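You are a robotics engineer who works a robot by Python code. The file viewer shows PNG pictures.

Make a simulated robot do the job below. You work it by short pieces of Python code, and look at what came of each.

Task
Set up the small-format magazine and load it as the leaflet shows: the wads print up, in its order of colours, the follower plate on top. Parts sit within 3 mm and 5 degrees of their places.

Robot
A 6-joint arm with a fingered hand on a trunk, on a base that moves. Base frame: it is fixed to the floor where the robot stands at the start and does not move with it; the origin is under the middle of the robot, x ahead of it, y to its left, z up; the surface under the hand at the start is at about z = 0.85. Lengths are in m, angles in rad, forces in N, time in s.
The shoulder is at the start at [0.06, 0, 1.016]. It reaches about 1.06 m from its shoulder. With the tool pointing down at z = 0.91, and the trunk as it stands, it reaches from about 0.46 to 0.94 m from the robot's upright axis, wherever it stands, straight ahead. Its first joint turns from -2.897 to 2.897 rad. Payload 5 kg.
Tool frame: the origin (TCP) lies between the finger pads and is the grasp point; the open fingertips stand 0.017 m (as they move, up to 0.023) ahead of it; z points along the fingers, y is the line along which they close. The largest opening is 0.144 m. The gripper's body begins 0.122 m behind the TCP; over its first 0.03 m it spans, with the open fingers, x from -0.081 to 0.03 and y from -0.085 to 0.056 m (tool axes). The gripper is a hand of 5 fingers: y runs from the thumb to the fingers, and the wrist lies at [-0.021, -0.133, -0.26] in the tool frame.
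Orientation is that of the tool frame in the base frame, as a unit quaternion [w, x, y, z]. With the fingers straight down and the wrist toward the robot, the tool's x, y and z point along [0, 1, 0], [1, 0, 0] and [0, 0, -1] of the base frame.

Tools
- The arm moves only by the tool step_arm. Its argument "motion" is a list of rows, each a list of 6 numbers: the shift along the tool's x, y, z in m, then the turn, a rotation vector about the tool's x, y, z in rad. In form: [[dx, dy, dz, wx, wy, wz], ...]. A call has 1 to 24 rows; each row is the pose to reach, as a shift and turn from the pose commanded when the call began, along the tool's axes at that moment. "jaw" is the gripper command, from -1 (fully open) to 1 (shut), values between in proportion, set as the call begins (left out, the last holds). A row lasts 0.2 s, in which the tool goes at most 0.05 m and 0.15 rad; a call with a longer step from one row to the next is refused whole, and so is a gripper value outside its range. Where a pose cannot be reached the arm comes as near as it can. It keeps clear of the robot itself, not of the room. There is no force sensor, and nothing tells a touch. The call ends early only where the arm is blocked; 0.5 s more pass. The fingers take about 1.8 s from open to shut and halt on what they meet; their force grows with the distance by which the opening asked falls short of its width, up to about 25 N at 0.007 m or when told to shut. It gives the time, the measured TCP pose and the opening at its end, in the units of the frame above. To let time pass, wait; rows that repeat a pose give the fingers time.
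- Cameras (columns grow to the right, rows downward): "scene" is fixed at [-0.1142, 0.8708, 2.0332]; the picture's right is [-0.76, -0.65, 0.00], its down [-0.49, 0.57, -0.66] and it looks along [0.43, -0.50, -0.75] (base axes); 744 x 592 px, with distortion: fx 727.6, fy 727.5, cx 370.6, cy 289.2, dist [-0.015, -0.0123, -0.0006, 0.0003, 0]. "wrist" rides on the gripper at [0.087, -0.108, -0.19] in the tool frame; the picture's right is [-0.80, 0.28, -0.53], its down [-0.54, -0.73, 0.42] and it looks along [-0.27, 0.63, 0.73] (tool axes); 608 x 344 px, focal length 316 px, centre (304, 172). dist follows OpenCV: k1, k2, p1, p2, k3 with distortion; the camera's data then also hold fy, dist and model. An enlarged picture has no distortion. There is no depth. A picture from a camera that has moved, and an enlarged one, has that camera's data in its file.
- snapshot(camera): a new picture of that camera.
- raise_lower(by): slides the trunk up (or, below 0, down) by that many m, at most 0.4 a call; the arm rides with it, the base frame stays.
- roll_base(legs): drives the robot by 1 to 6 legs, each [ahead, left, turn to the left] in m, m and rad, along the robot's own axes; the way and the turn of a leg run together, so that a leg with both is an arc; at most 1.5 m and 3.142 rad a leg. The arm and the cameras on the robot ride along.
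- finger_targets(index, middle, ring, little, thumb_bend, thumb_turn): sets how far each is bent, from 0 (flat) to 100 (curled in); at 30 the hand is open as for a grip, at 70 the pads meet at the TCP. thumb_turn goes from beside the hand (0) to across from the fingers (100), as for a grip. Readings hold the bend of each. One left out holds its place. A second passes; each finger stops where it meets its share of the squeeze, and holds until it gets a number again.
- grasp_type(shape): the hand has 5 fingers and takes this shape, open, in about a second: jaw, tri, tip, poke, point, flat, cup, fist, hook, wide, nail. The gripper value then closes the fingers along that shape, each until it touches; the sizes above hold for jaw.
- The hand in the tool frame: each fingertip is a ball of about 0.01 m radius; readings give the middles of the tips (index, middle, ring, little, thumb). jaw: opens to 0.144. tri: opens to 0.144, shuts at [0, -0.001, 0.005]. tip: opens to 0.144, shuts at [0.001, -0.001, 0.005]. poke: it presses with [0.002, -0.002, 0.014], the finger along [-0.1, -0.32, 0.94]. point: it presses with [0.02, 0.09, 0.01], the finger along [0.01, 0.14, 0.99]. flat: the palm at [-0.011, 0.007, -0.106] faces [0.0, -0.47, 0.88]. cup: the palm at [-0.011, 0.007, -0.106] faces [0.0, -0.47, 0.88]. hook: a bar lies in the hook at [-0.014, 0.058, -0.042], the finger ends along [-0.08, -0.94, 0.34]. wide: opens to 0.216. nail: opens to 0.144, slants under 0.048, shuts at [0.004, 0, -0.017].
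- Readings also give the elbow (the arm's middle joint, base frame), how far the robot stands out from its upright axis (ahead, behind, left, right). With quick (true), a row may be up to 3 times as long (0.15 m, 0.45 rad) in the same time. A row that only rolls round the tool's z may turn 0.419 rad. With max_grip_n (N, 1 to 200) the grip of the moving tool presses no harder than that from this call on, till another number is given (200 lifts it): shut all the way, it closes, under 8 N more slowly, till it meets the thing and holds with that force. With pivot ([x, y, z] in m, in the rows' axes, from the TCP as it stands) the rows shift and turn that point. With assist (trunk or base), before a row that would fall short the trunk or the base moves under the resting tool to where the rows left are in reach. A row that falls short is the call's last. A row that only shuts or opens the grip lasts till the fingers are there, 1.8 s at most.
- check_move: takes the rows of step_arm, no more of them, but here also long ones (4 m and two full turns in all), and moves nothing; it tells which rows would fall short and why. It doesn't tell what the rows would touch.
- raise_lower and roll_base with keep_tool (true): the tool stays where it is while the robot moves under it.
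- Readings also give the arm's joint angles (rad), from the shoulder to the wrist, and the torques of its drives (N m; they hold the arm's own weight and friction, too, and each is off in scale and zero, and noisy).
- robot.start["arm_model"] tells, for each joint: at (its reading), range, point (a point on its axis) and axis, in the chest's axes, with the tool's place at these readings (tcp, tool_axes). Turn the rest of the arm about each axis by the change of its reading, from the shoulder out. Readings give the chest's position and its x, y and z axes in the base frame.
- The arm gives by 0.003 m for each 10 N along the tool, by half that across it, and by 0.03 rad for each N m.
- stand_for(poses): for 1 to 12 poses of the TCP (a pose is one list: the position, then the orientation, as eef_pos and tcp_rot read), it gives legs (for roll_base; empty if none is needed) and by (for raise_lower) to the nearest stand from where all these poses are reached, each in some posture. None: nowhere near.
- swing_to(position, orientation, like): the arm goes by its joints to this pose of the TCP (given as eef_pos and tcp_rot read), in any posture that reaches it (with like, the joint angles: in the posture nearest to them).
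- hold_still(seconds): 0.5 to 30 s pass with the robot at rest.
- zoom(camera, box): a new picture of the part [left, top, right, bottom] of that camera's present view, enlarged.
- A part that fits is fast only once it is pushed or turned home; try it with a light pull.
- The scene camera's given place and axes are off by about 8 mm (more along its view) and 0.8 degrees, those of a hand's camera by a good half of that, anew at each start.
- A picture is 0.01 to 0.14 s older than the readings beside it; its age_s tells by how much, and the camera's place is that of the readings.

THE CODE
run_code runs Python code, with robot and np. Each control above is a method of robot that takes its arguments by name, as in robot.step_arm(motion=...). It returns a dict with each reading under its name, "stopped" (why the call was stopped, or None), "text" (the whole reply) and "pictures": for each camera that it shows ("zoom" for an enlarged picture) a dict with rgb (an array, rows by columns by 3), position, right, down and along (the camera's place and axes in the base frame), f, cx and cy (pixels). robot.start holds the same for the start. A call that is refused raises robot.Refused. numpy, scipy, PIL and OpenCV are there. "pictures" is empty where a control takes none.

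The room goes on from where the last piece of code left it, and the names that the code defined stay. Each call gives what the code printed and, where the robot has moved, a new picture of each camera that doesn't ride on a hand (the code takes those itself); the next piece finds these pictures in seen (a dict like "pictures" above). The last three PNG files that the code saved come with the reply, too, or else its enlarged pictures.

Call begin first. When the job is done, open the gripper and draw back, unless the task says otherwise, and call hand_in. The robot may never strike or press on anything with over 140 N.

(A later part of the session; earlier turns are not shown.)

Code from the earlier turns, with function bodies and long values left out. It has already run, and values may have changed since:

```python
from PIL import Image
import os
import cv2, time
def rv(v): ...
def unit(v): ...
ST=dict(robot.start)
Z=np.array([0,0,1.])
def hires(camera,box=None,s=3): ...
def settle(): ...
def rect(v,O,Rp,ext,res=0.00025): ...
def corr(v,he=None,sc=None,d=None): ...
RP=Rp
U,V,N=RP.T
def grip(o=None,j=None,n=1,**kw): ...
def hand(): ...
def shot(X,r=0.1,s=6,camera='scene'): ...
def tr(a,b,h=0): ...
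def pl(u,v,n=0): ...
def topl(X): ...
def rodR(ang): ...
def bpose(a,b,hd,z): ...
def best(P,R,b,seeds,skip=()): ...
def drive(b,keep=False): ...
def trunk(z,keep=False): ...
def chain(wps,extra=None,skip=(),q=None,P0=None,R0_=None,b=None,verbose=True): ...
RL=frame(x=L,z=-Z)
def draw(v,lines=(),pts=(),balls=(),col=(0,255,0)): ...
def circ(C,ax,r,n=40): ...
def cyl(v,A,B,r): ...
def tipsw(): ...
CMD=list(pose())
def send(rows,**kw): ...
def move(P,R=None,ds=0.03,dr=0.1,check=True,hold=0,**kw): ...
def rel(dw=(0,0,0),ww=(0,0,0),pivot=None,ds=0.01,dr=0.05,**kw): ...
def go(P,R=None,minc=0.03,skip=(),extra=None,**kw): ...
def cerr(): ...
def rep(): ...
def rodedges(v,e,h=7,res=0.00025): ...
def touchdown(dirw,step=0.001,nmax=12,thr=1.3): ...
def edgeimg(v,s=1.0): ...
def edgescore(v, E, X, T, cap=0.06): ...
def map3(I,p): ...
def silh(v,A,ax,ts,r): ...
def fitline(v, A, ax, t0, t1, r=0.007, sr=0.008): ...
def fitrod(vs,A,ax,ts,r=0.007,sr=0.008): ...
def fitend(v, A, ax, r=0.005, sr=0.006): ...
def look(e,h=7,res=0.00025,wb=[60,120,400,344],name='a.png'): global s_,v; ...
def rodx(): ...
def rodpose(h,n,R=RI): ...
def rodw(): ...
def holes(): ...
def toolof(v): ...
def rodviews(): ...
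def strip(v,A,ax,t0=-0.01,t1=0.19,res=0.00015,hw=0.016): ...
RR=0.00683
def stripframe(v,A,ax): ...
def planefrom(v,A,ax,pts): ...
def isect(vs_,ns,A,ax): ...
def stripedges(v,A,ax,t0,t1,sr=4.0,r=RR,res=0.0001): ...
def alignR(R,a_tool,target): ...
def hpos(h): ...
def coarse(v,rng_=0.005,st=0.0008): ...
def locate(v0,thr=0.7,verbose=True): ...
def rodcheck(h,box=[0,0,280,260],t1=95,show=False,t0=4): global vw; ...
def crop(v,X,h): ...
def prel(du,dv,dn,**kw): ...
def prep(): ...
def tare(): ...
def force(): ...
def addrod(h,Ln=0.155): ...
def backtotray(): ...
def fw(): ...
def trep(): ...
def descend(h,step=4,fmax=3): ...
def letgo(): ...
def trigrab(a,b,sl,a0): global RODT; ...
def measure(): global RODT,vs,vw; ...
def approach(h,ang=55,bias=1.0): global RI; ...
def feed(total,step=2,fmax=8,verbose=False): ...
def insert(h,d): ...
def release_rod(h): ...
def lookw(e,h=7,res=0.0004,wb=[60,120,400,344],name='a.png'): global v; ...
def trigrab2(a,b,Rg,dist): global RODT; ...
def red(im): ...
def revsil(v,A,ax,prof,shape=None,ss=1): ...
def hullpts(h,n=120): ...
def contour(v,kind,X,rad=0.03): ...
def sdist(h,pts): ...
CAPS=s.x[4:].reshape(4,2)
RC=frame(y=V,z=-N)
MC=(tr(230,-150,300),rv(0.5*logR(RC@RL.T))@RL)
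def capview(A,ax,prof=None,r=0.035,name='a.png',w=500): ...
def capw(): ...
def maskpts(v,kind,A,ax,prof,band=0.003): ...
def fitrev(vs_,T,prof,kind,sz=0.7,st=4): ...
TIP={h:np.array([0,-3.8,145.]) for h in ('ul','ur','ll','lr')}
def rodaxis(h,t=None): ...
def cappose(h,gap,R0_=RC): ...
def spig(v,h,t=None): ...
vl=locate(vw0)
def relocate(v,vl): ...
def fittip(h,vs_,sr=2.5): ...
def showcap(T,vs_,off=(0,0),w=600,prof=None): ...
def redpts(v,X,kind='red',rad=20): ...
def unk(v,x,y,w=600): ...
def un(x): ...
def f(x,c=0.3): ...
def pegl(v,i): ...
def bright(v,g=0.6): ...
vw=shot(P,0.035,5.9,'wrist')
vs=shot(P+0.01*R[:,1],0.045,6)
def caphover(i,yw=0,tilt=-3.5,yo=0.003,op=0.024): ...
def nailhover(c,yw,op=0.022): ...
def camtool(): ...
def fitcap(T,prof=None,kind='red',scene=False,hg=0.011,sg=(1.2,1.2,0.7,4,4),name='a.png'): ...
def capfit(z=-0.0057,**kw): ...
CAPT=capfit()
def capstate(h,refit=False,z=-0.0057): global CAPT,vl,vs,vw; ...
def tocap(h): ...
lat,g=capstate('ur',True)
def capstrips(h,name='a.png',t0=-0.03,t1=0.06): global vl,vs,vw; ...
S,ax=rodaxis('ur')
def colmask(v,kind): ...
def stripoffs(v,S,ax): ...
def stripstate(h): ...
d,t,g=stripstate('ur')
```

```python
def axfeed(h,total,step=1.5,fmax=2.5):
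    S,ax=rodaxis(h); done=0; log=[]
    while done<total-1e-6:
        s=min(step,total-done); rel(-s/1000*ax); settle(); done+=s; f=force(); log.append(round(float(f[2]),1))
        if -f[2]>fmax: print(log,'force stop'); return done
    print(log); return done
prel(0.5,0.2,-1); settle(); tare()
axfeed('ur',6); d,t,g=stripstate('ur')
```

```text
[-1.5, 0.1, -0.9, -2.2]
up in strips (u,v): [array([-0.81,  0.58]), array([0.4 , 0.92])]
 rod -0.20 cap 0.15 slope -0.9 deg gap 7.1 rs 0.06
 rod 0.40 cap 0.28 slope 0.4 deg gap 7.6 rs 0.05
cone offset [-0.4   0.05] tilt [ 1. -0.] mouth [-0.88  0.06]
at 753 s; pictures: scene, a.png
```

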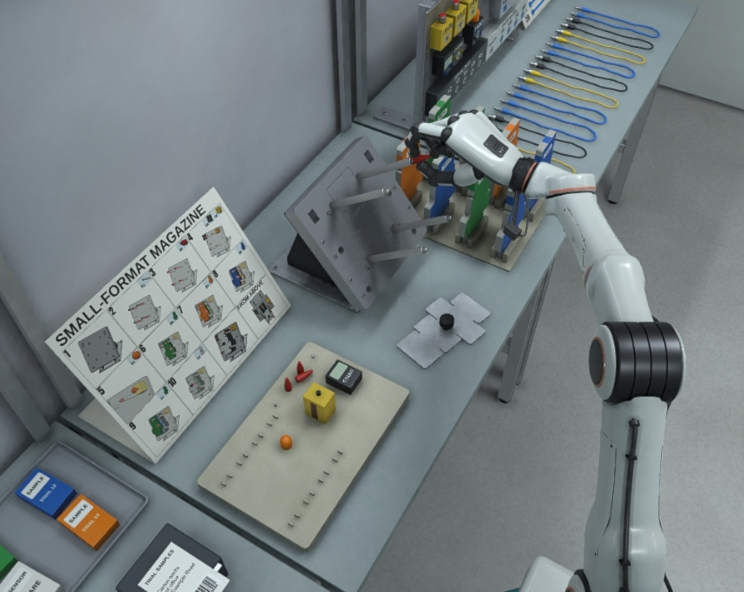

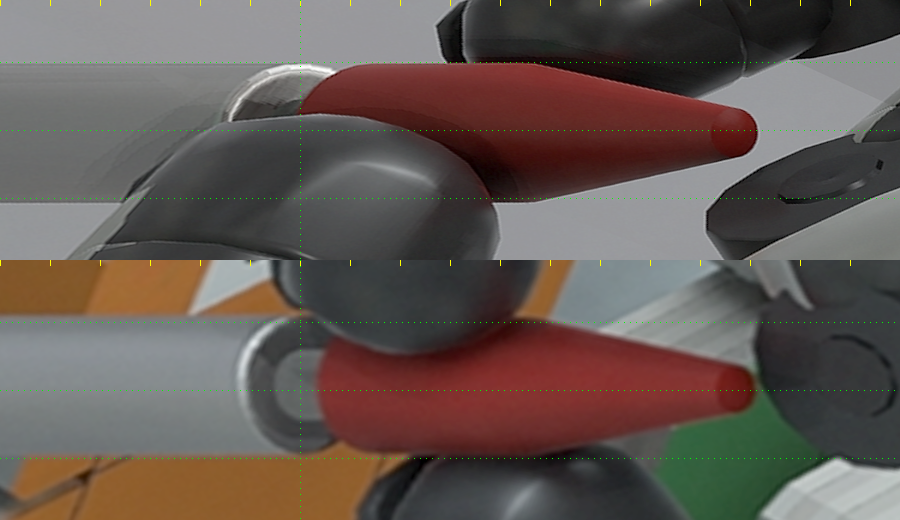

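```python
axfeed('ur',3,1.5,5); d,t,g=stripstate('ur'); hand()
```

```text
[-3.0, -3.3]
up in strips (u,v): [array([-0.81,  0.59]), array([0.4 , 0.92])]
 rod -0.70 cap 2.26 slope 7.1 deg gap 3.7 rs 0.10
 rod 1.10 cap -0.27 slope -4.7 deg gap 2.9 rs 0.05
cone offset [-3.6   0.08] tilt [-9.5 -0.9] mouth [0.71 0.51]
nail 0.0104 [74.0, 96.0, 98.0, 99.0, 52.0, 100.0] [[0.005, 0.0153, -0.0159], [-0.0124, -0.0044, -0.0745], [-0.0345, -0.0092, -0.0845], [-0.0527, -0.0097, -0.0929], [0.0031, -0.0173, -0.018]]
at 755 s; pictures: scene, a.png
```

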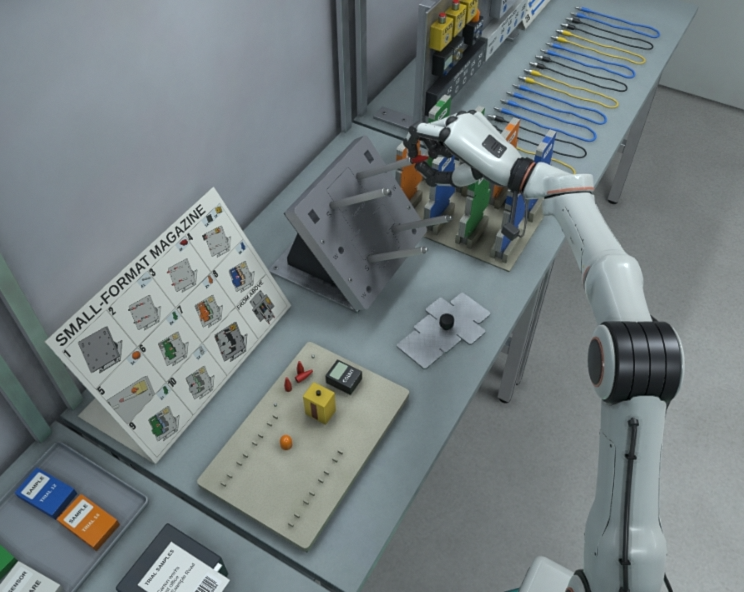

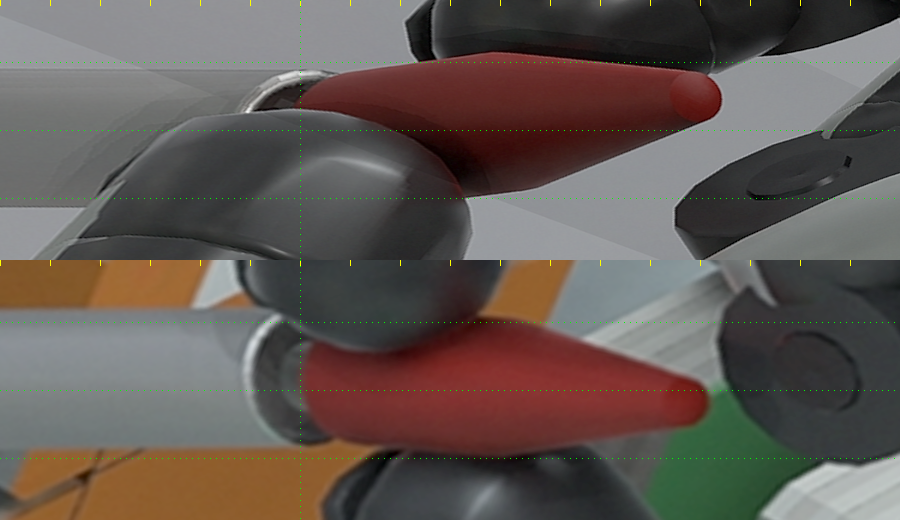

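```python
S,ax=rodaxis('ur'); rel(0.014*ax,ds=0.003); settle(); d,t,g=stripstate('ur')
z_=shot(rodaxis('ul')[0],0.02,5.9,'wrist'); S2,a2=rodaxis('ul'); z_=relocate(z_,vl)
Image.fromarray(bright(dict(rgb=rect(z_,S2,stripframe(z_,S2,a2),[-0.012,0.018,-0.01,0.01],0.00005)))['rgb']).save('b.png'); print(topl(z_['position'])-topl(S2))
```

```text
up in strips (u,v): [array([-0.81,  0.59]), array([0.4 , 0.92])]
 rod -0.09 cap 1.54 slope 5.2 deg gap 15.9 rs 0.07
 rod 0.35 cap -0.64 slope -2.5 deg gap 16.3 rs 0.09
cone offset [-2.12 -0.15] tilt [-6.4  0. ] mouth [ 0.78 -0.16]
[   8.9149 -127.903   193.8502]
at 757 s; pictures: scene, a.png, b.png
```

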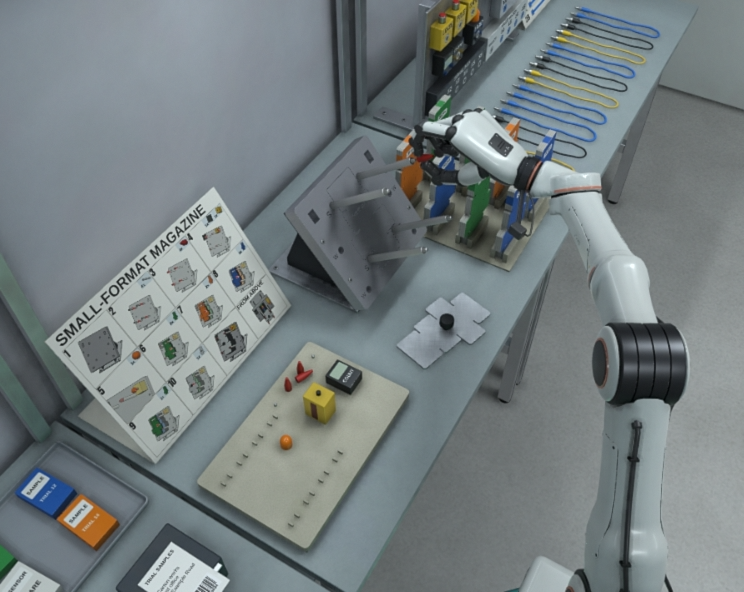

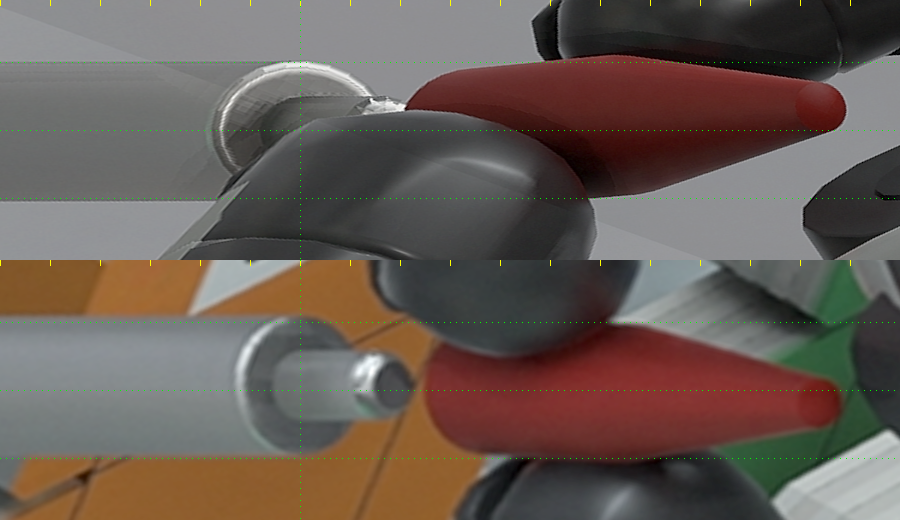

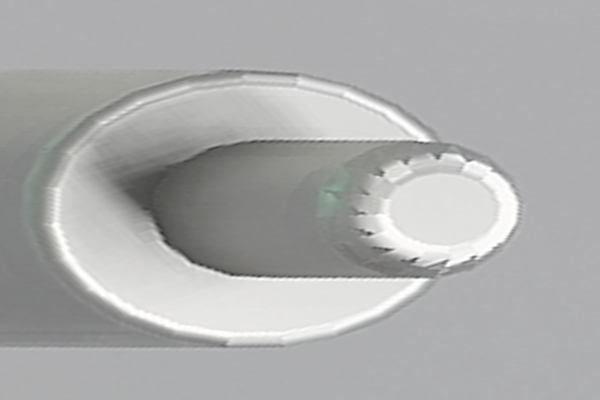

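```python
def stripoffs(v,S,ax):
    res=0.0001; hw=0.013; t0,t1=-0.01,0.08
    im=rect(v,S,stripframe(v,S,ax),[t0,t1,-hw,hw],res); m=colmask(dict(rgb=im),'red')>0.35
    m=cv2.morphologyEx(m.astype(np.uint8),cv2.MORPH_OPEN,np.ones((9,9),np.uint8)); n,lab,st,_=cv2.connectedComponentsWithStats(m); m=lab==1+np.argmax(st[1:,4])
    xs=np.nonzero(m.any(0))[0]; w=v['position']-S; cot=(w@ax)/np.linalg.norm(w-(w@ax)*ax)
    gap=(t0+xs.max()*res)*1000-2.5*abs(cot)-34.6; T=[];Cc=[]
    g=cv2.GaussianBlur(im.astype(np.float32),(0,0),1.5); g=np.linalg.norm(cv2.Sobel(g,cv2.CV_32F,0,1),axis=2)
    for x in xs:
        t=(t0+x*res)*1000-gap; ys=np.nonzero(m[:,x])[0]
        if 17<t<34:
            e=[]
            for y in (ys.min(),ys.max()):
                a=max(0,y-6); w_=g[a:y+7,x]**3; e.append(a+(w_*np.arange(len(w_))).sum()/w_.sum())
            T.append(t); Cc.append((hw-np.mean(e)*res)*1000)
    T,Cc=np.array(T),np.array(Cc); p=np.polyfit(T,Cc,1); rs=np.std(np.polyval(p,T)-Cc)
    return gap,np.polyval(p,26),p[0],rs
def capalign(h,d,t,g,gto):
    S,ax=rodaxis(h); mouth=d-26*t; M=S+g/1000*ax+RP[:,:2]@mouth/1000
    w=np.cross(unit(ax+RP[:,:2]@t),ax) if np.linalg.norm(t)>0.02 else np.zeros(3)
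    dl=-mouth if np.linalg.norm(t)>0.02 else -(d-13*t)
    rel(RP[:,:2]@dl/1000-(g-gto)/1000*ax,w,pivot=M,ds=0.004,dr=0.03); settle()
d,t,g=stripstate('ur'); capalign('ur',d,t,g,13); d,t,g=stripstate('ur')
```

```text
up in strips (u,v): [array([-0.81,  0.59]), array([0.4 , 0.92])]
 rod -0.09 cap 1.31 slope 5.6 deg gap 16.7 rs 0.02
 rod 0.35 cap -0.72 slope -3.2 deg gap 17.1 rs 0.04
cone offset [-1.95 -0.31] tilt [-7.2 -0.4] mouth [ 1.34 -0.14]
up in strips (u,v): [array([-0.87,  0.49]), array([0.4 , 0.92])]
 rod -0.22 cap 0.16 slope -2.1 deg gap 15.6 rs 0.50
 rod 0.34 cap 0.84 slope 0.5 deg gap 15.8 rs 0.04
cone offset [-0.1   0.59] tilt [ 2.2 -0.4] mouth [-1.09  0.78]
at 759 s; pictures: scene, a.png
```

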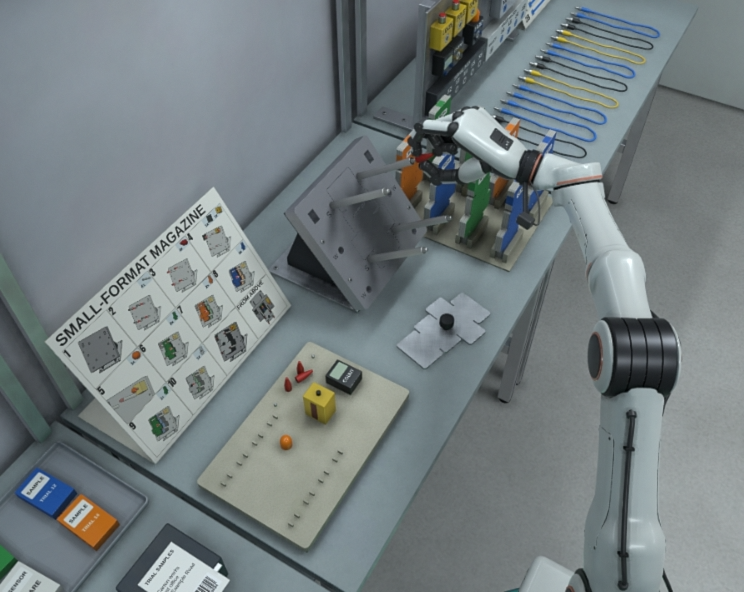

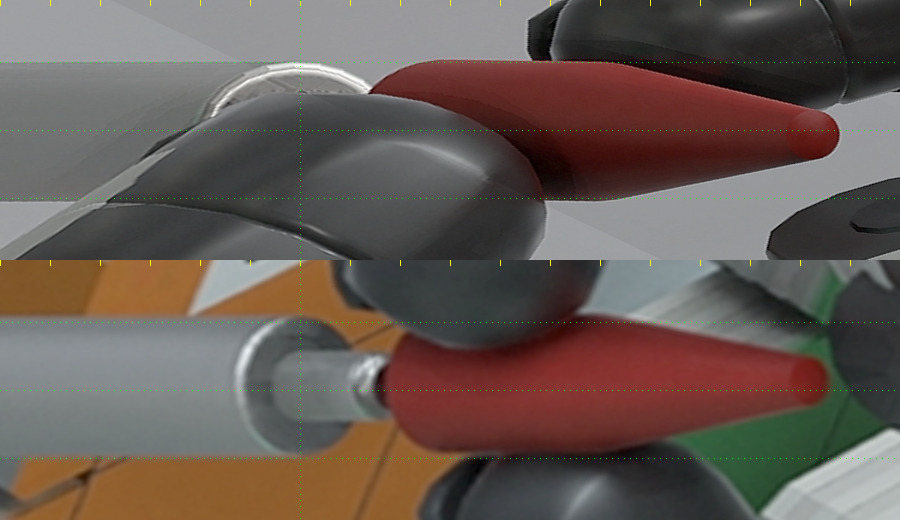

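```python
def wiggle(ax,adv,r=0.8,turns=2,n=16,**kw):
    e1=unit(np.cross(ax,V if abs(ax@V)<0.9 else U)); e2=np.cross(ax,e1); rows=[]
    for k in range(1,n+1):
        t=k/n; rr=r*min(1,4*t,4*(1-t)); dw=(-adv*t*ax+rr*(np.cos(2*np.pi*turns*t)*e1+np.sin(2*np.pi*turns*t)*e2))/1000
        rows.append([float(x) for x in np.r_[CMD[1].T@dw,0,0,0]])
    send(rows,**kw); settle()
S,ax=rodaxis('ur'); rel(RP@np.array([0.4,-0.3,0])/1000-0.005*ax,ds=0.002); settle(); tare(); d,t,g=stripstate('ur'); os.rename('a.png','b.png')
wiggle(ax,3.5,0.8); print(force()); d,t,g=stripstate('ur')
```

```text
up in strips (u,v): [array([-0.88,  0.48]), array([0.4 , 0.92])]
 rod 0.02 cap -0.83 slope -1.7 deg gap 11.1 rs 0.50
 rod 0.30 cap 1.42 slope 1.0 deg gap 11.3 rs 0.04
cone offset [1.32 0.64] tilt [2.1 0.2] mouth [0.38 0.55]
[-0.0605  0.2996 -1.822 ]
up in strips (u,v): [array([-0.87,  0.49]), array([0.4 , 0.92])]
 rod -0.00 cap -0.94 slope -4.8 deg gap 9.6 rs 0.50
 rod 0.55 cap 1.82 slope 2.9 deg gap 10.1 rs 0.04
cone offset [1.49 0.74] tilt [5.9 0.6] mouth [-1.18  0.47]
at 764 s; pictures: scene, b.png, a.png
```

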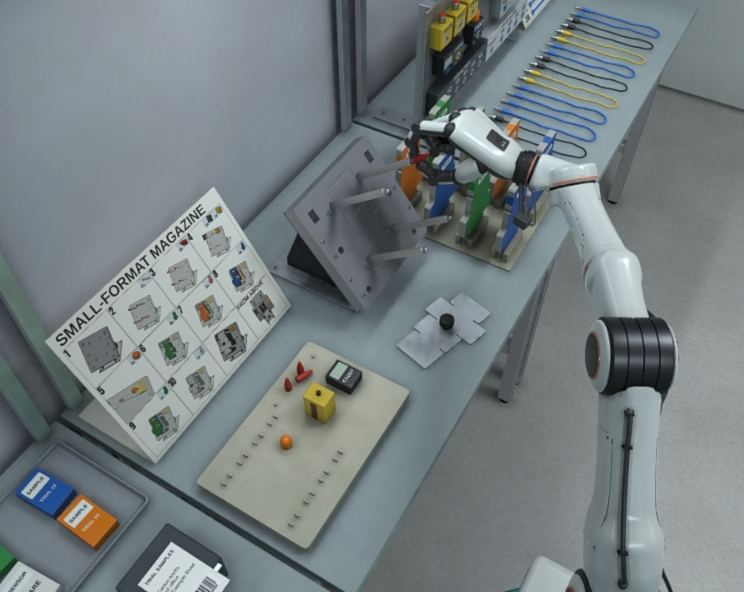

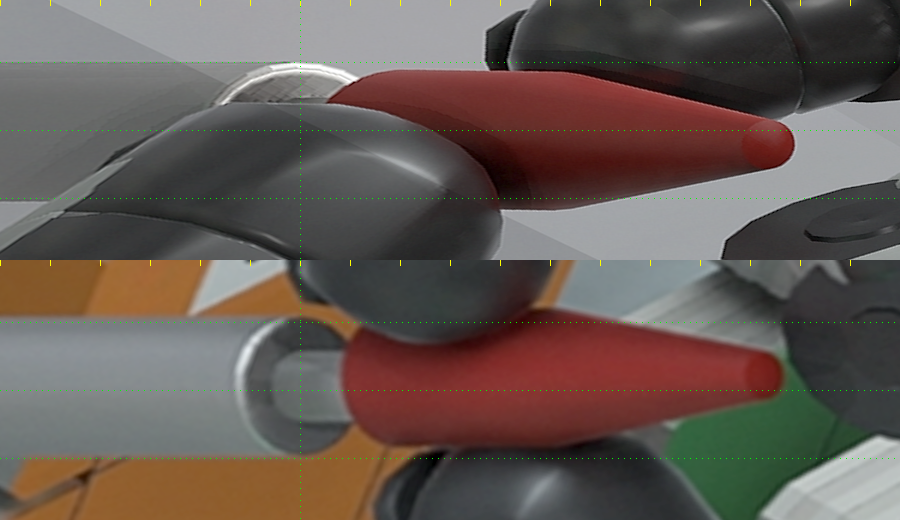

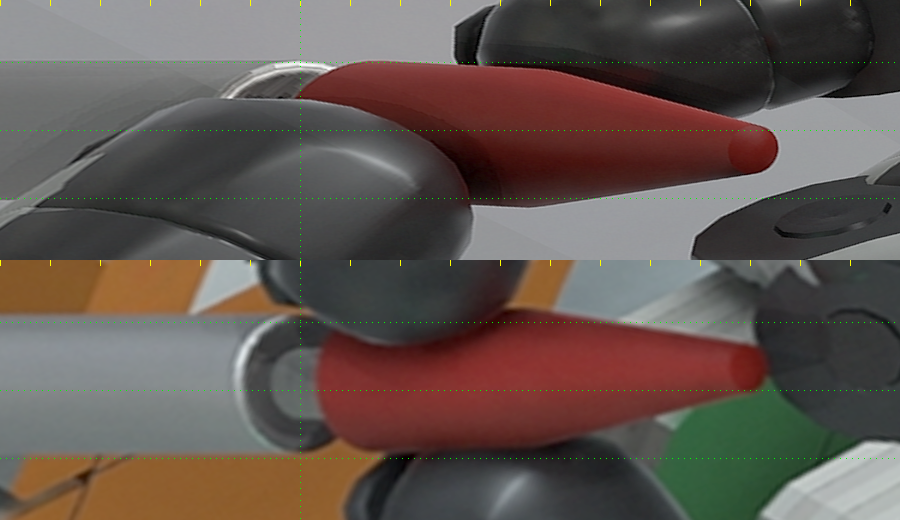

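```python
rel(RP@np.array([-1.1,-0.5,0])/1000); settle(); d,t,g=stripstate('ur'); os.rename('a.png','b.png'); print(force())
grip(j=1,max_grip_n=7); settle(); print(force()); d,t,g=stripstate('ur'); hand()
```

```text
up in strips (u,v): [array([-0.87,  0.49]), array([0.4 , 0.92])]
 rod 0.37 cap 0.41 slope -2.9 deg gap 8.9 rs 0.47
 rod 0.40 cap 1.40 slope 2.3 deg gap 8.7 rs 0.04
cone offset [0.46 0.89] tilt [3.8 0.9] mouth [-1.25  0.49]
[-0.1956  0.3454 -1.4529]
[-0.2582  0.2993 -0.9315]
up in strips (u,v): [array([-0.87,  0.49]), array([0.4 , 0.92])]
 rod 1.07 cap 0.05 slope -4.3 deg gap 6.6 rs 0.42
 rod 0.55 cap -0.15 slope -1.8 deg gap 8.3 rs 0.05
cone offset [ 0.59 -1.02] tilt [ 3.1 -3.3] mouth [-0.8   0.49]
nail 0.0096 [74.0, 100.0, 100.0, 100.0, 53.0, 100.0] [[0.0058, 0.0145, -0.017], [-0.0112, -0.0037, -0.0832], [-0.0358, -0.0059, -0.0927], [-0.0515, -0.0079, -0.0995], [0.003, -0.0157, -0.0179]]
at 767 s; pictures: scene, b.png, a.png
```

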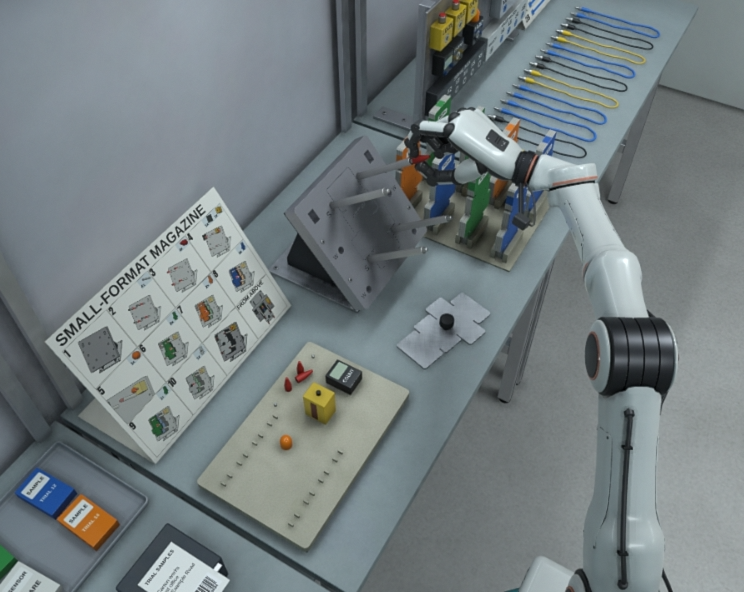

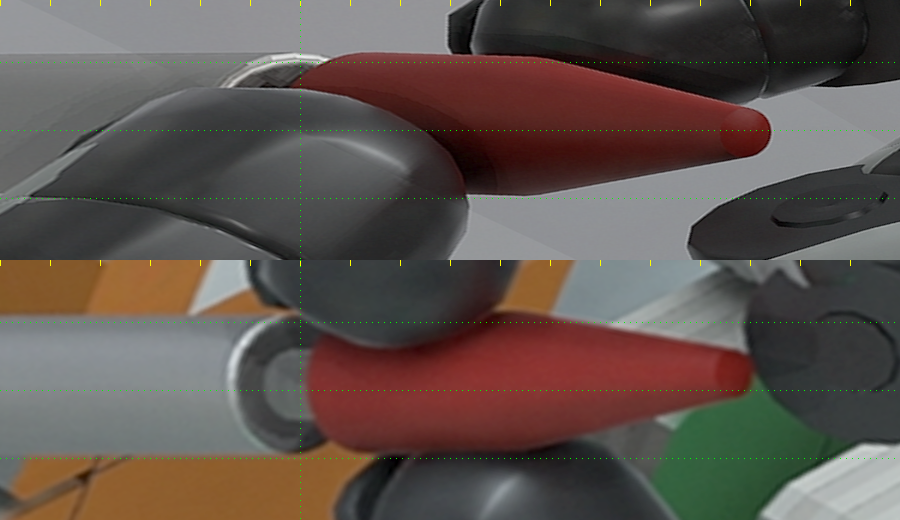

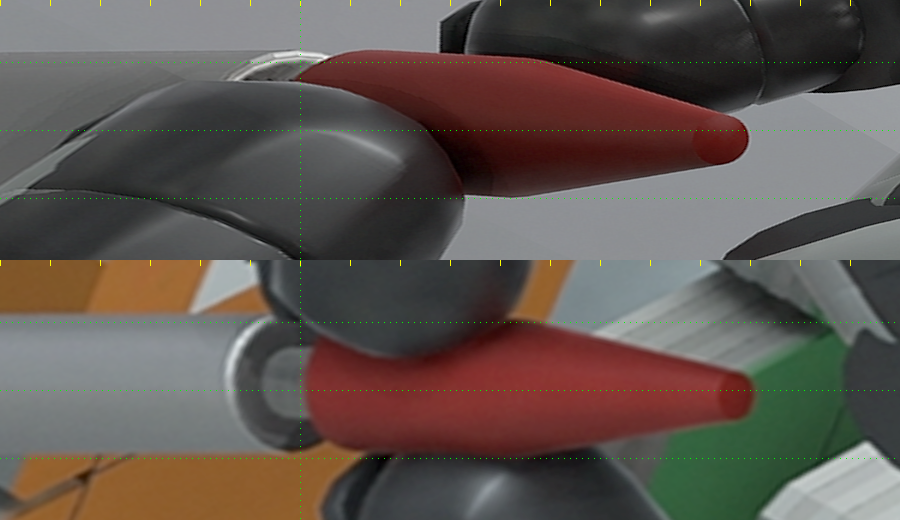

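```python
def capstrips(h,name='a.png',t0=-0.02,t1=0.055,res=0.00012,quiet=True):
    global vl,vw,vs
    vl=locate(corr(hires('wrist',[0,120,400,344],3)),verbose=False)
    S,ax=rodaxis(h); vw=relocate(shot(S+0.012*ax,0.045,5.9,'wrist'),vl); vs=shot(S+0.012*ax,0.05,6); ims=[]
    for v in (vw,vs):
        hw=0.012; im=bright(dict(rgb=rect(v,S,stripframe(v,S,ax),[t0,t1,-hw,hw],res)),0.75)['rgb']
        for o in (-RR,0,RR): im[int(round((hw-o)/res)),::6]=(0,255,0)
        for t in np.arange(t0,t1-1e-4,0.005): im[:6,int(round((t-t0)/res))]=(255,255,0)
        im[::6,int(round(-t0/res))]=(0,255,0); ims.append(im)
    Image.fromarray(np.hstack(ims)).save(name)
rel(RP@np.array([-0.3,0.6,0])/1000); axfeed('ur',3,1,4.5); d,t,g=stripstate('ur')
```

```text
[-1.3, -2.7, -3.3]
 rod 0.47 cap 0.04 slope -1.9 deg gap 3.5 rs 0.34
 rod 0.30 cap -1.92 slope -5.0 deg gap 7.2 rs 0.05
cone offset [-0.7  -2.12] tilt [-0.7 -5.1] mouth [-0.37  0.2 ]
at 770 s; pictures: scene, a.png
```

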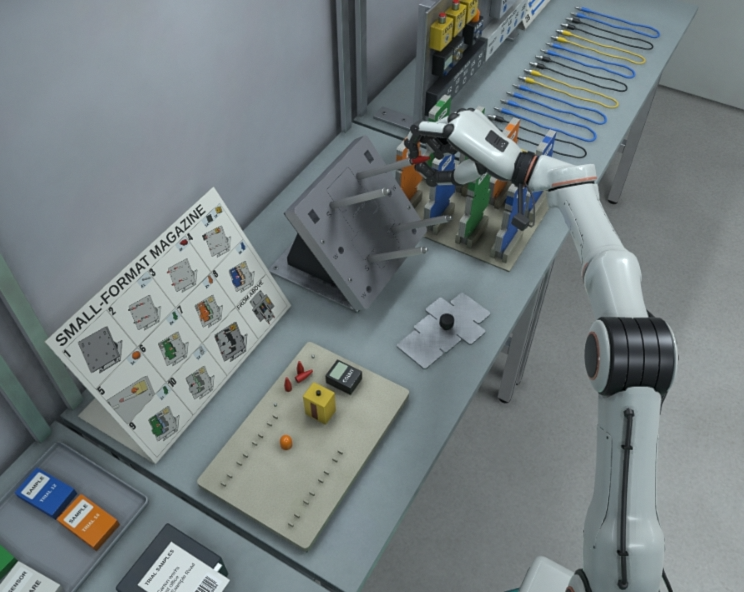

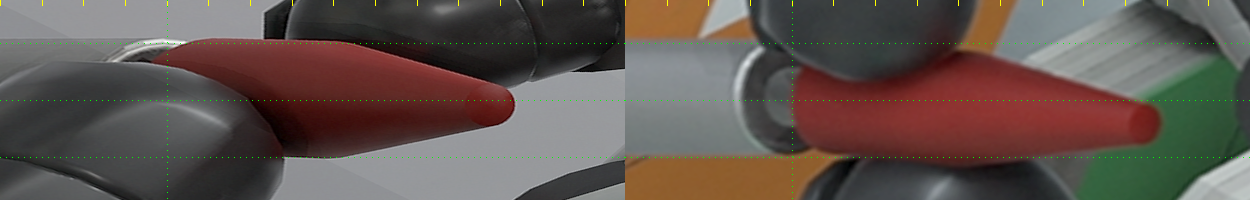

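```python
import io,contextlib
def quiet(f,*a,**k):
    with contextlib.redirect_stdout(io.StringIO()): return f(*a,**k)
def capgap(h):
    d,t,g=quiet(stripstate,h); S,ax=rodaxis(h)
    gap=stripoffs(vs,S,ax)[0]; return d,t,gap
for k in range(5):
    d,t,g=capgap('ur'); f_=force(); print('cone',np.round(d,2),'gap',round(g,1),'F',np.round(f_,1),ST['opening'])
    if g<1 or -f_[2]>8: break
    adv=0.8 if np.linalg.norm(d)<1.5 else 0.2
    rel(RP[:,:2]@(-d*0.45)/1000-adv/1000*rodaxis('ur')[1]); settle()
d,t,g=capgap('ur'); print('cone',np.round(d,2),'gap',round(g,1),'F',np.round(force(),1))
```

```text
cone [-0.68 -2.13] gap 7.2 F [-0.1 -0.1 -3.3] 0.0101
cone [-0.03  0.14] gap 4.5 F [-0.1  0.6 -3. ] 0.0076
cone [ 0.27 -0.04] gap 4.4 F [-0.1 -0.2 -2.7] 0.0076
cone [-0.36  0.29] gap 4.4 F [-0.   0.7 -3.9] 0.0076
cone [-0.33  0.47] gap 4.4 F [-0.2 -0.3 -4.7] 0.0077
cone [-0.46  0.58] gap 4.0 F [-0.1 -0.  -5.5]
at 775 s; pictures: scene, a.png
```

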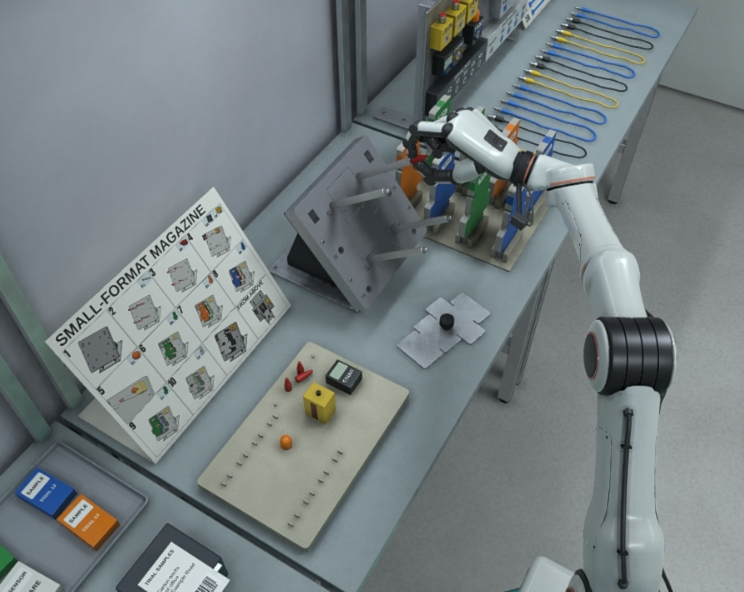

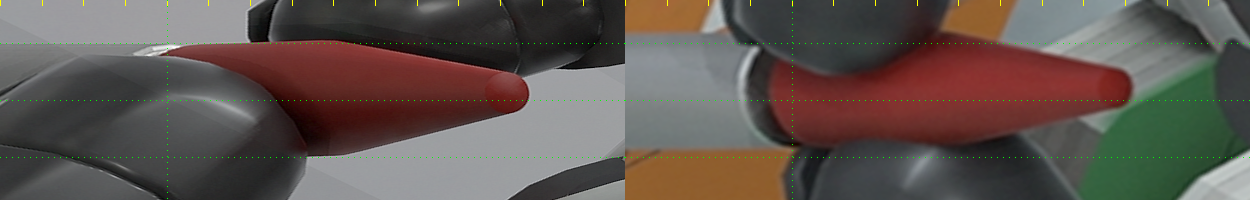

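```python
S,ax=rodaxis('ur'); rel(0.002*ax); grip(0.016); grip(0.024,max_grip_n=25); settle()
rel(0.03*ax,ds=0.006); settle(); capstrips('ur'); print(stripoffs(vs,S,ax),stripoffs(vw,S,ax))
```

```text
(np.float64(3.928406762289484), np.float64(0.5855181663757048), np.float64(-0.0014995498707897864), np.float64(0.029288635870805223)) (np.float64(4.366543523148316), np.float64(0.9824857559128666), np.float64(-0.1382697173458772), np.float64(0.464332073465696))
at 780 s; pictures: scene, a.png
```

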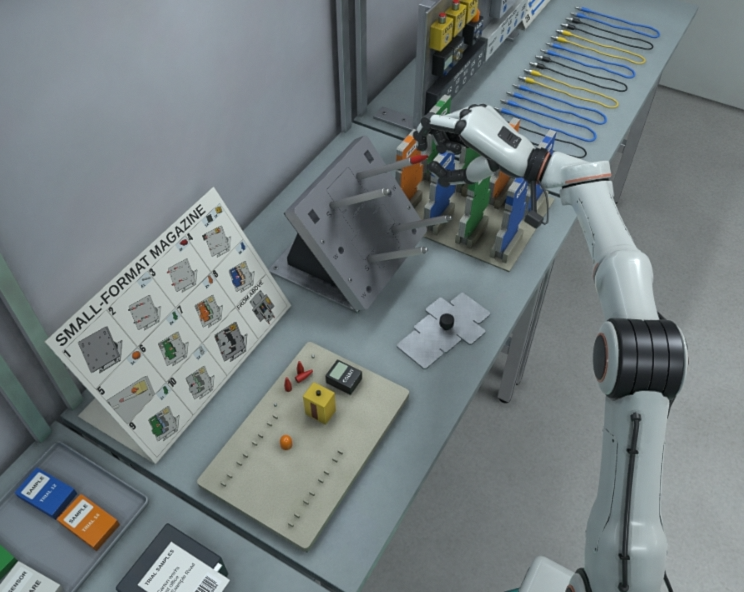

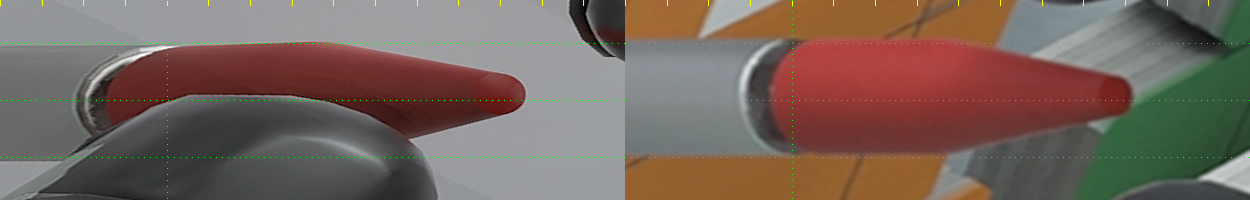

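```python
def pushcap(h,gap,fmax=12):
    S,ax=rodaxis(h); R=alignR(RC,np.array([0,0,-1.]),ax); c=np.array([0.0045,-0.001,-0.0055])
    Pp=lambda g:S+(0.0354+g/1000)*ax-R@c
    move(Pp(gap+18),R,ds=0.006,dr=0.04); grip(j=1,max_grip_n=15); settle()
    move(Pp(gap+5),R,ds=0.004); settle(); tare()
    capstrips(h,'b.png'); axfeed(h,20,1.5,fmax); capstrips(h); print('gap',stripoffs(vs,S,ax)[0])
pushcap('ur',4)
```

```text
[-0.0, -0.3, -0.3, -1.3, -4.4, -5.7, -6.6, -7.6, -7.4, -9.7, -11.0, -12.7] force stop
gap -2.3715932377105204
at 797 s; pictures: scene, b.png, a.png
```

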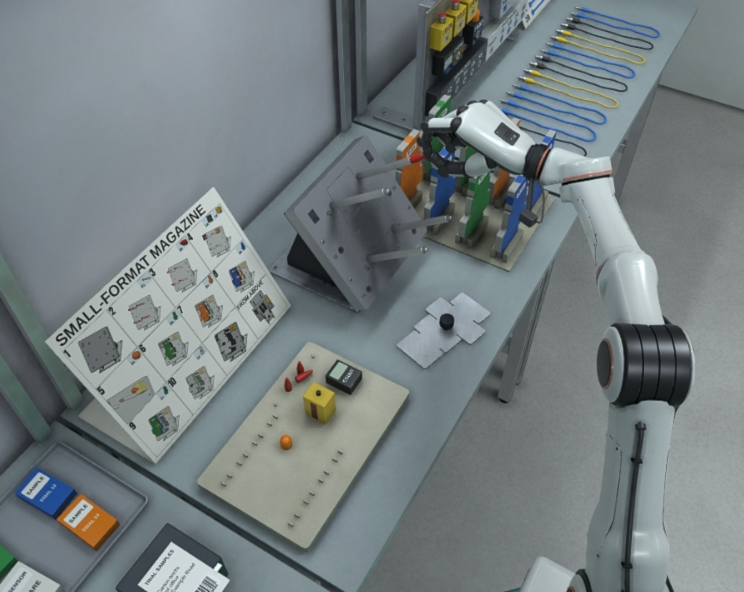

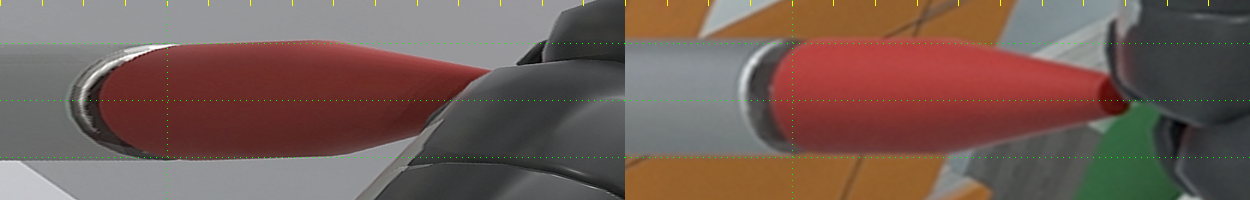

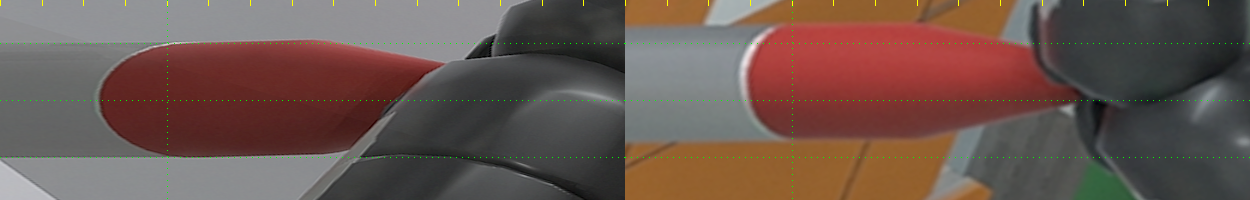

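```python
def leavecap(h):
    rel(0.012*N,ds=0.004); rel(0.05*N,ds=0.02); addrod(h,0.182); go(*MC,minc=0.02); go(tr(80,20,180),RL)
leavecap('ur')
def nailpick(i,yw,op=0.022):
    c=tr(*CAPS[i]); Rg=rv([0,0,np.radians(yw)])@RL
    go(c+0.14*Z,Rg,minc=0.02); nailhover(c,yw,op)
    ok=descend(4,6,2)
    if ok: descend(-6.5,1.5,1.5)
    capview(c,Z,w=400); return ok
nailpick(1,-45)
```

```text
cmd [36.4 69.5  4. ] d [-0.3 -1.7 -0.3] F [ 0.1 -0.9 -0.6] op 0.0218
cmd [36.4 69.5 -6.5] d [0.3 1.8 1.4] F [-0.8 -2.8 -2.8] op 0.0222
touch
at 825 s; pictures: scene, a.png
```

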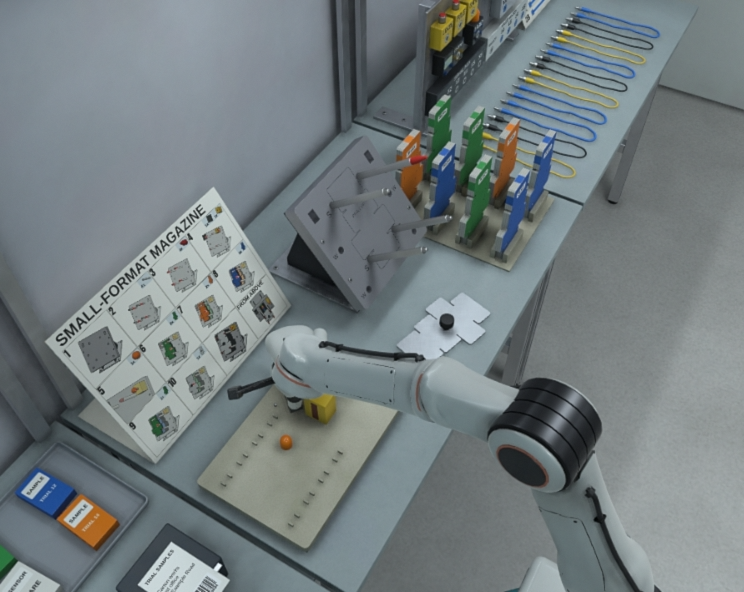

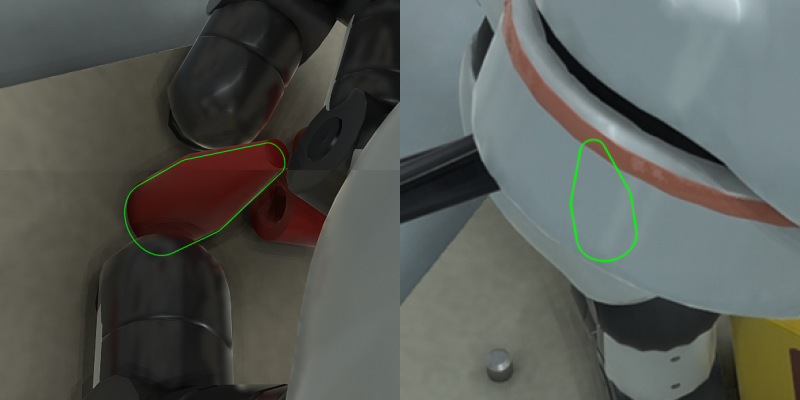

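```python
def nailgrab(dx=0,dy=0):
    global CAPT
    if dx or dy:
        rel([0,0,0.002]); rel((CMD[1][:,0]*dx+CMD[1][:,1]*dy)/1000); rel([0,0,-0.0015]); settle()
    else: rel([0,0,0.0005])
    grip(j=1,max_grip_n=2.5); settle(); rel([0,0,0.011],ds=0.003); settle(); hand()
    CAPT=[np.array([0.0025,-0.0005,-0.0057]),unit([0,0.04,-1.])]; CAPT=capfit(name='c.png')
    assert 0.008<ST['opening']<0.014
nailgrab(-1.3,-1.2)
def capapproach(h):
    lat,g=capstate(h,True); S,ax=rodaxis(h); rel(-RP@lat/1000-(g-14)/1000*ax,ds=0.004); settle()
    d,t,g=stripstate(h); return d,t,g
tocap('ul'); d,t,g=capapproach('ul')
```

```text
nail 0.0093 [74.0, 96.0, 98.0, 98.0, 52.0, 100.0] [[0.0045, 0.0152, -0.0152], [-0.0122, -0.0058, -0.0732], [-0.0344, -0.0091, -0.0834], [-0.0516, -0.0108, -0.092], [0.0038, -0.0175, -0.0173]]
fit [  1.13   0.47  -0.   -10.96   7.91   0.     0.  ] 114 -> [ 5.7 -1.5 -6.1] [-10.6   9.9]
edges [0.19 0.19 6.91] 2.0
edges [0.59 0.96 6.96] 1.6
ul [  0.4144  -2.9131 145.    ]
fit [ 0.98 -0.36  0.   10.33 -7.58  0.    0.  ] 22 -> [ 4.7 -0.4 -5.4] [-0.3  2.4]
lateral [0.83 0.99] gap 28.2 tilt [-10.1  -7.5]
 rod 0.01 cap 1.52 slope 1.8 deg gap 8.0 rs 0.13
 rod 0.00 cap -6.21 slope -15.6 deg gap 10.9 rs 0.09
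cone offset [-5.5  -4.24] tilt [-11.9 -11.6] mouth [-0.1  1. ]
at 843 s; pictures: scene, c.png, a.png
```

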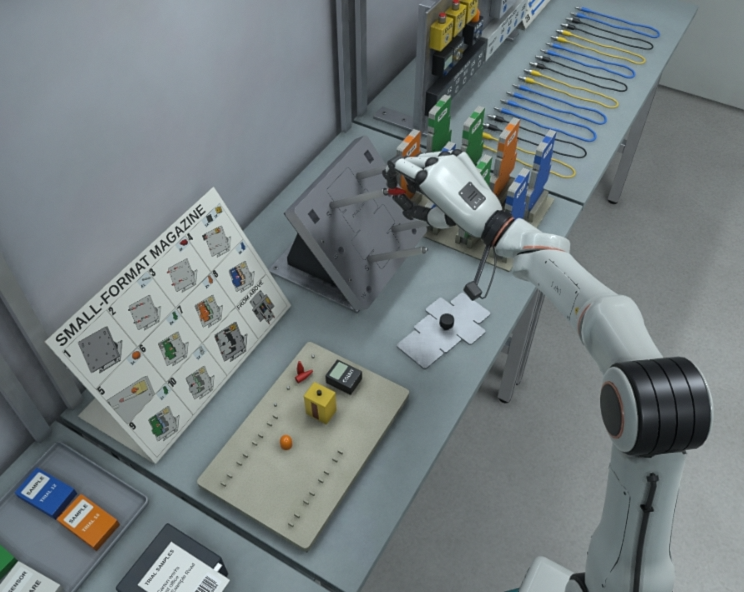

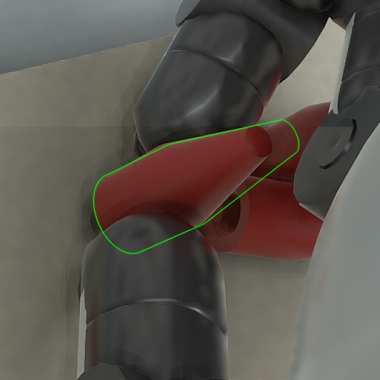

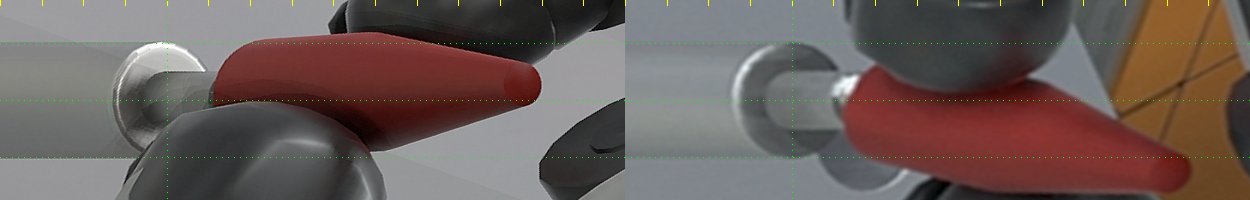

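```python
rel(0.015*N,ds=0.005); move(*cappose('ul',28),ds=0.005,dr=0.05); settle()
d,t,g=capapproach('ul')
```

```text
edges [-0.09 -0.09  6.99] 2.0
edges [-0.03  0.02  6.98] 1.64
ul [  0.5142  -2.9633 145.    ]
fit [-0.01  0.03 -0.   -1.53  3.84  0.    0.  ] 22 -> [ 4.9 -1.1 -5.8] [-1.8  6.2]
lateral [-1.05 -0.41] gap 27.4 tilt [1.6 3.9]
 rod 0.04 cap -0.16 slope -1.0 deg gap 13.4 rs 0.19
 rod 0.00 cap 0.08 slope -0.5 deg gap 14.6 rs 0.07
cone offset [ 0.23 -0.03] tilt [ 0.6 -0.8] mouth [-0.04  0.34]
at 847 s; pictures: scene, a.png
```

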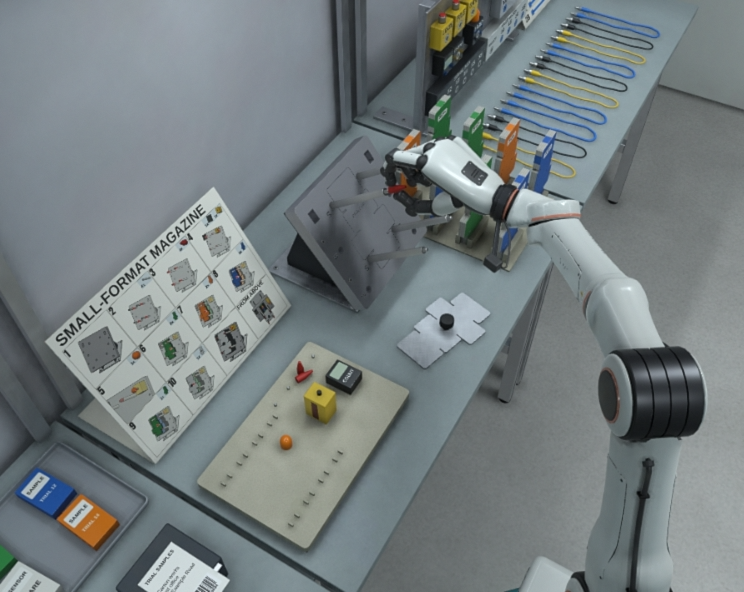

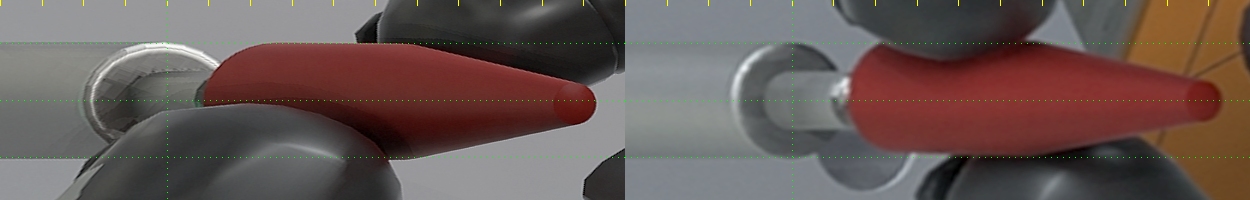

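```python
def engage(h,g):
    S,ax=rodaxis(h)
    rel(-(g-11.2)/1000*ax,ds=0.002); settle(); tare()
    for k in range(4):
        d,t,g=capgap(h); print('pre',np.round(d,2),round(g,1),round(float(force()[2]),1))
        if g<9.3 or -force()[2]>1.2: break
        rel(RP[:,:2]@(-d*0.7)/1000-min(1.5,g-8.7)/1000*ax); settle()
    grip(j=1,max_grip_n=7); settle()
    return work(h)
def work(h,n=8,gstop=5.6):
    S,ax=rodaxis(h)
    for k in range(n):
        d,t,g=capgap(h); f_=force(); print('cone',np.round(d,2),'gap',round(g,1),'F',np.round(f_,1),ST['opening'])
        if g<gstop and np.linalg.norm(d)<1.2: return True
        if -f_[2]>6.5 or np.linalg.norm(d)>4.5: return False
        adv=1.2 if np.linalg.norm(d)<1.2 else 0.3
        rel(RP[:,:2]@(-d*0.45)/1000-adv/1000*ax); settle()
    return False
ok=engage('ul',14.6); print(ok)
```

```text
pre [1.2  0.45] 11.5 0.0
pre [0.54 0.09] 10.4 -0.9
pre [-0.05 -0.19] 9.1 -1.4
cone [-0.09 -0.01] gap 9.0 F [ 0.   0.1 -0.7] 0.009
cone [-0.53 -0.06] gap 7.5 F [-0.1  0.1 -2.2] 0.0091
cone [ 0.14 -0.63] gap 7.4 F [-0.1 -0.1 -2.5] 0.0091
cone [-0.35 -0.65] gap 6.5 F [-0.8 -0.5 -2.8] 0.0087
cone [-0.05 -0.82] gap 6.5 F [ 0.1  0.5 -4.7] 0.0088
cone [ 0.44 -0.98] gap 6.1 F [-0.3 -0.3 -5.2] 0.0088
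cone [ 0.42 -0.37] gap 4.4 F [-0.3  0.3 -4.4] 0.0097
True
at 858 s; pictures: scene, a.png
```

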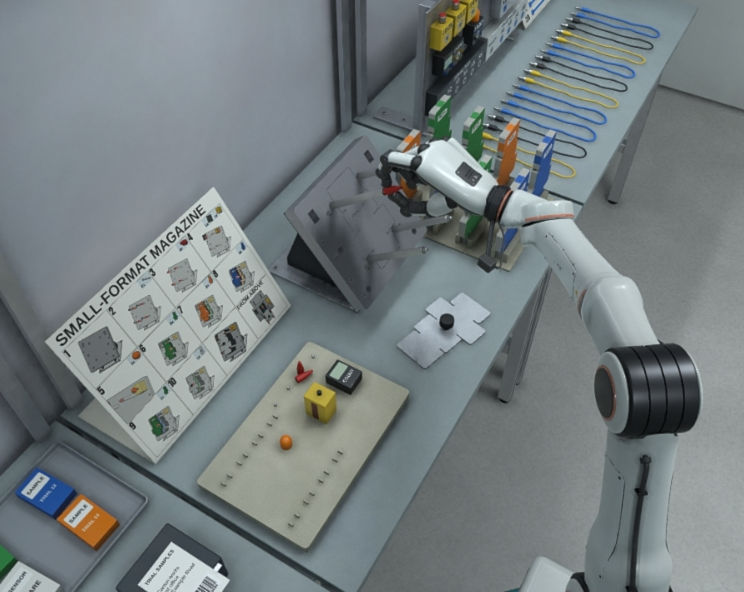

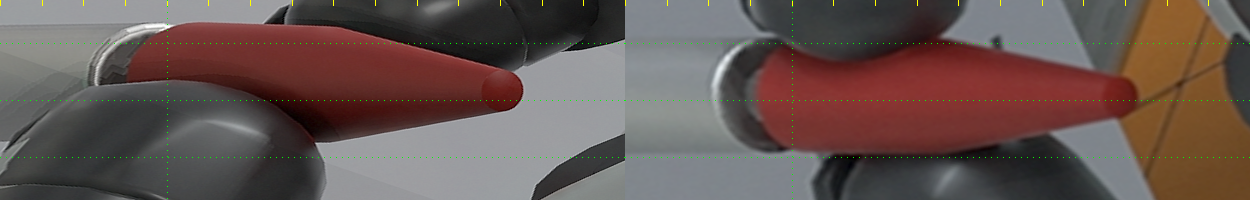

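```python
def finishcap(h):
    S,ax=rodaxis(h); rel(0.002*ax); grip(0.016); grip(0.024,max_grip_n=25); settle()
    rel(0.034*ax,ds=0.006); settle(); capstrips(h,'c.png'); fittip(h,[vw,vs] ,sr=3.5) if False else None
    S,ax=rodaxis(h); rows=[];rhs=[]
    for v in (vw,vs):
        e=quiet(stripedges,v,S,ax,-30,-10,sr=4); rows.append((RP.T@stripframe(v,S,ax)[:,1])[:2]); rhs.append(np.mean([e[0][1],e[1][1]])*160/140)
    TIP[h][:2]+=np.linalg.solve(rows,rhs); print(TIP[h])
    pushcap(h,5)
axfeed('ul',1.2,1.2,7); finishcap('ul')
```

```text
[-5.5]
[ -0.859   -2.9347 145.    ]
[0.8, 0.4, 0.1, 0.9, -1.4, -3.2, -5.5, -7.4, -4.9, -6.4, -7.9, -10.9, -12.8] force stop
gap -5.0210418489338196
at 882 s; pictures: scene, c.png, b.png, a.png
```

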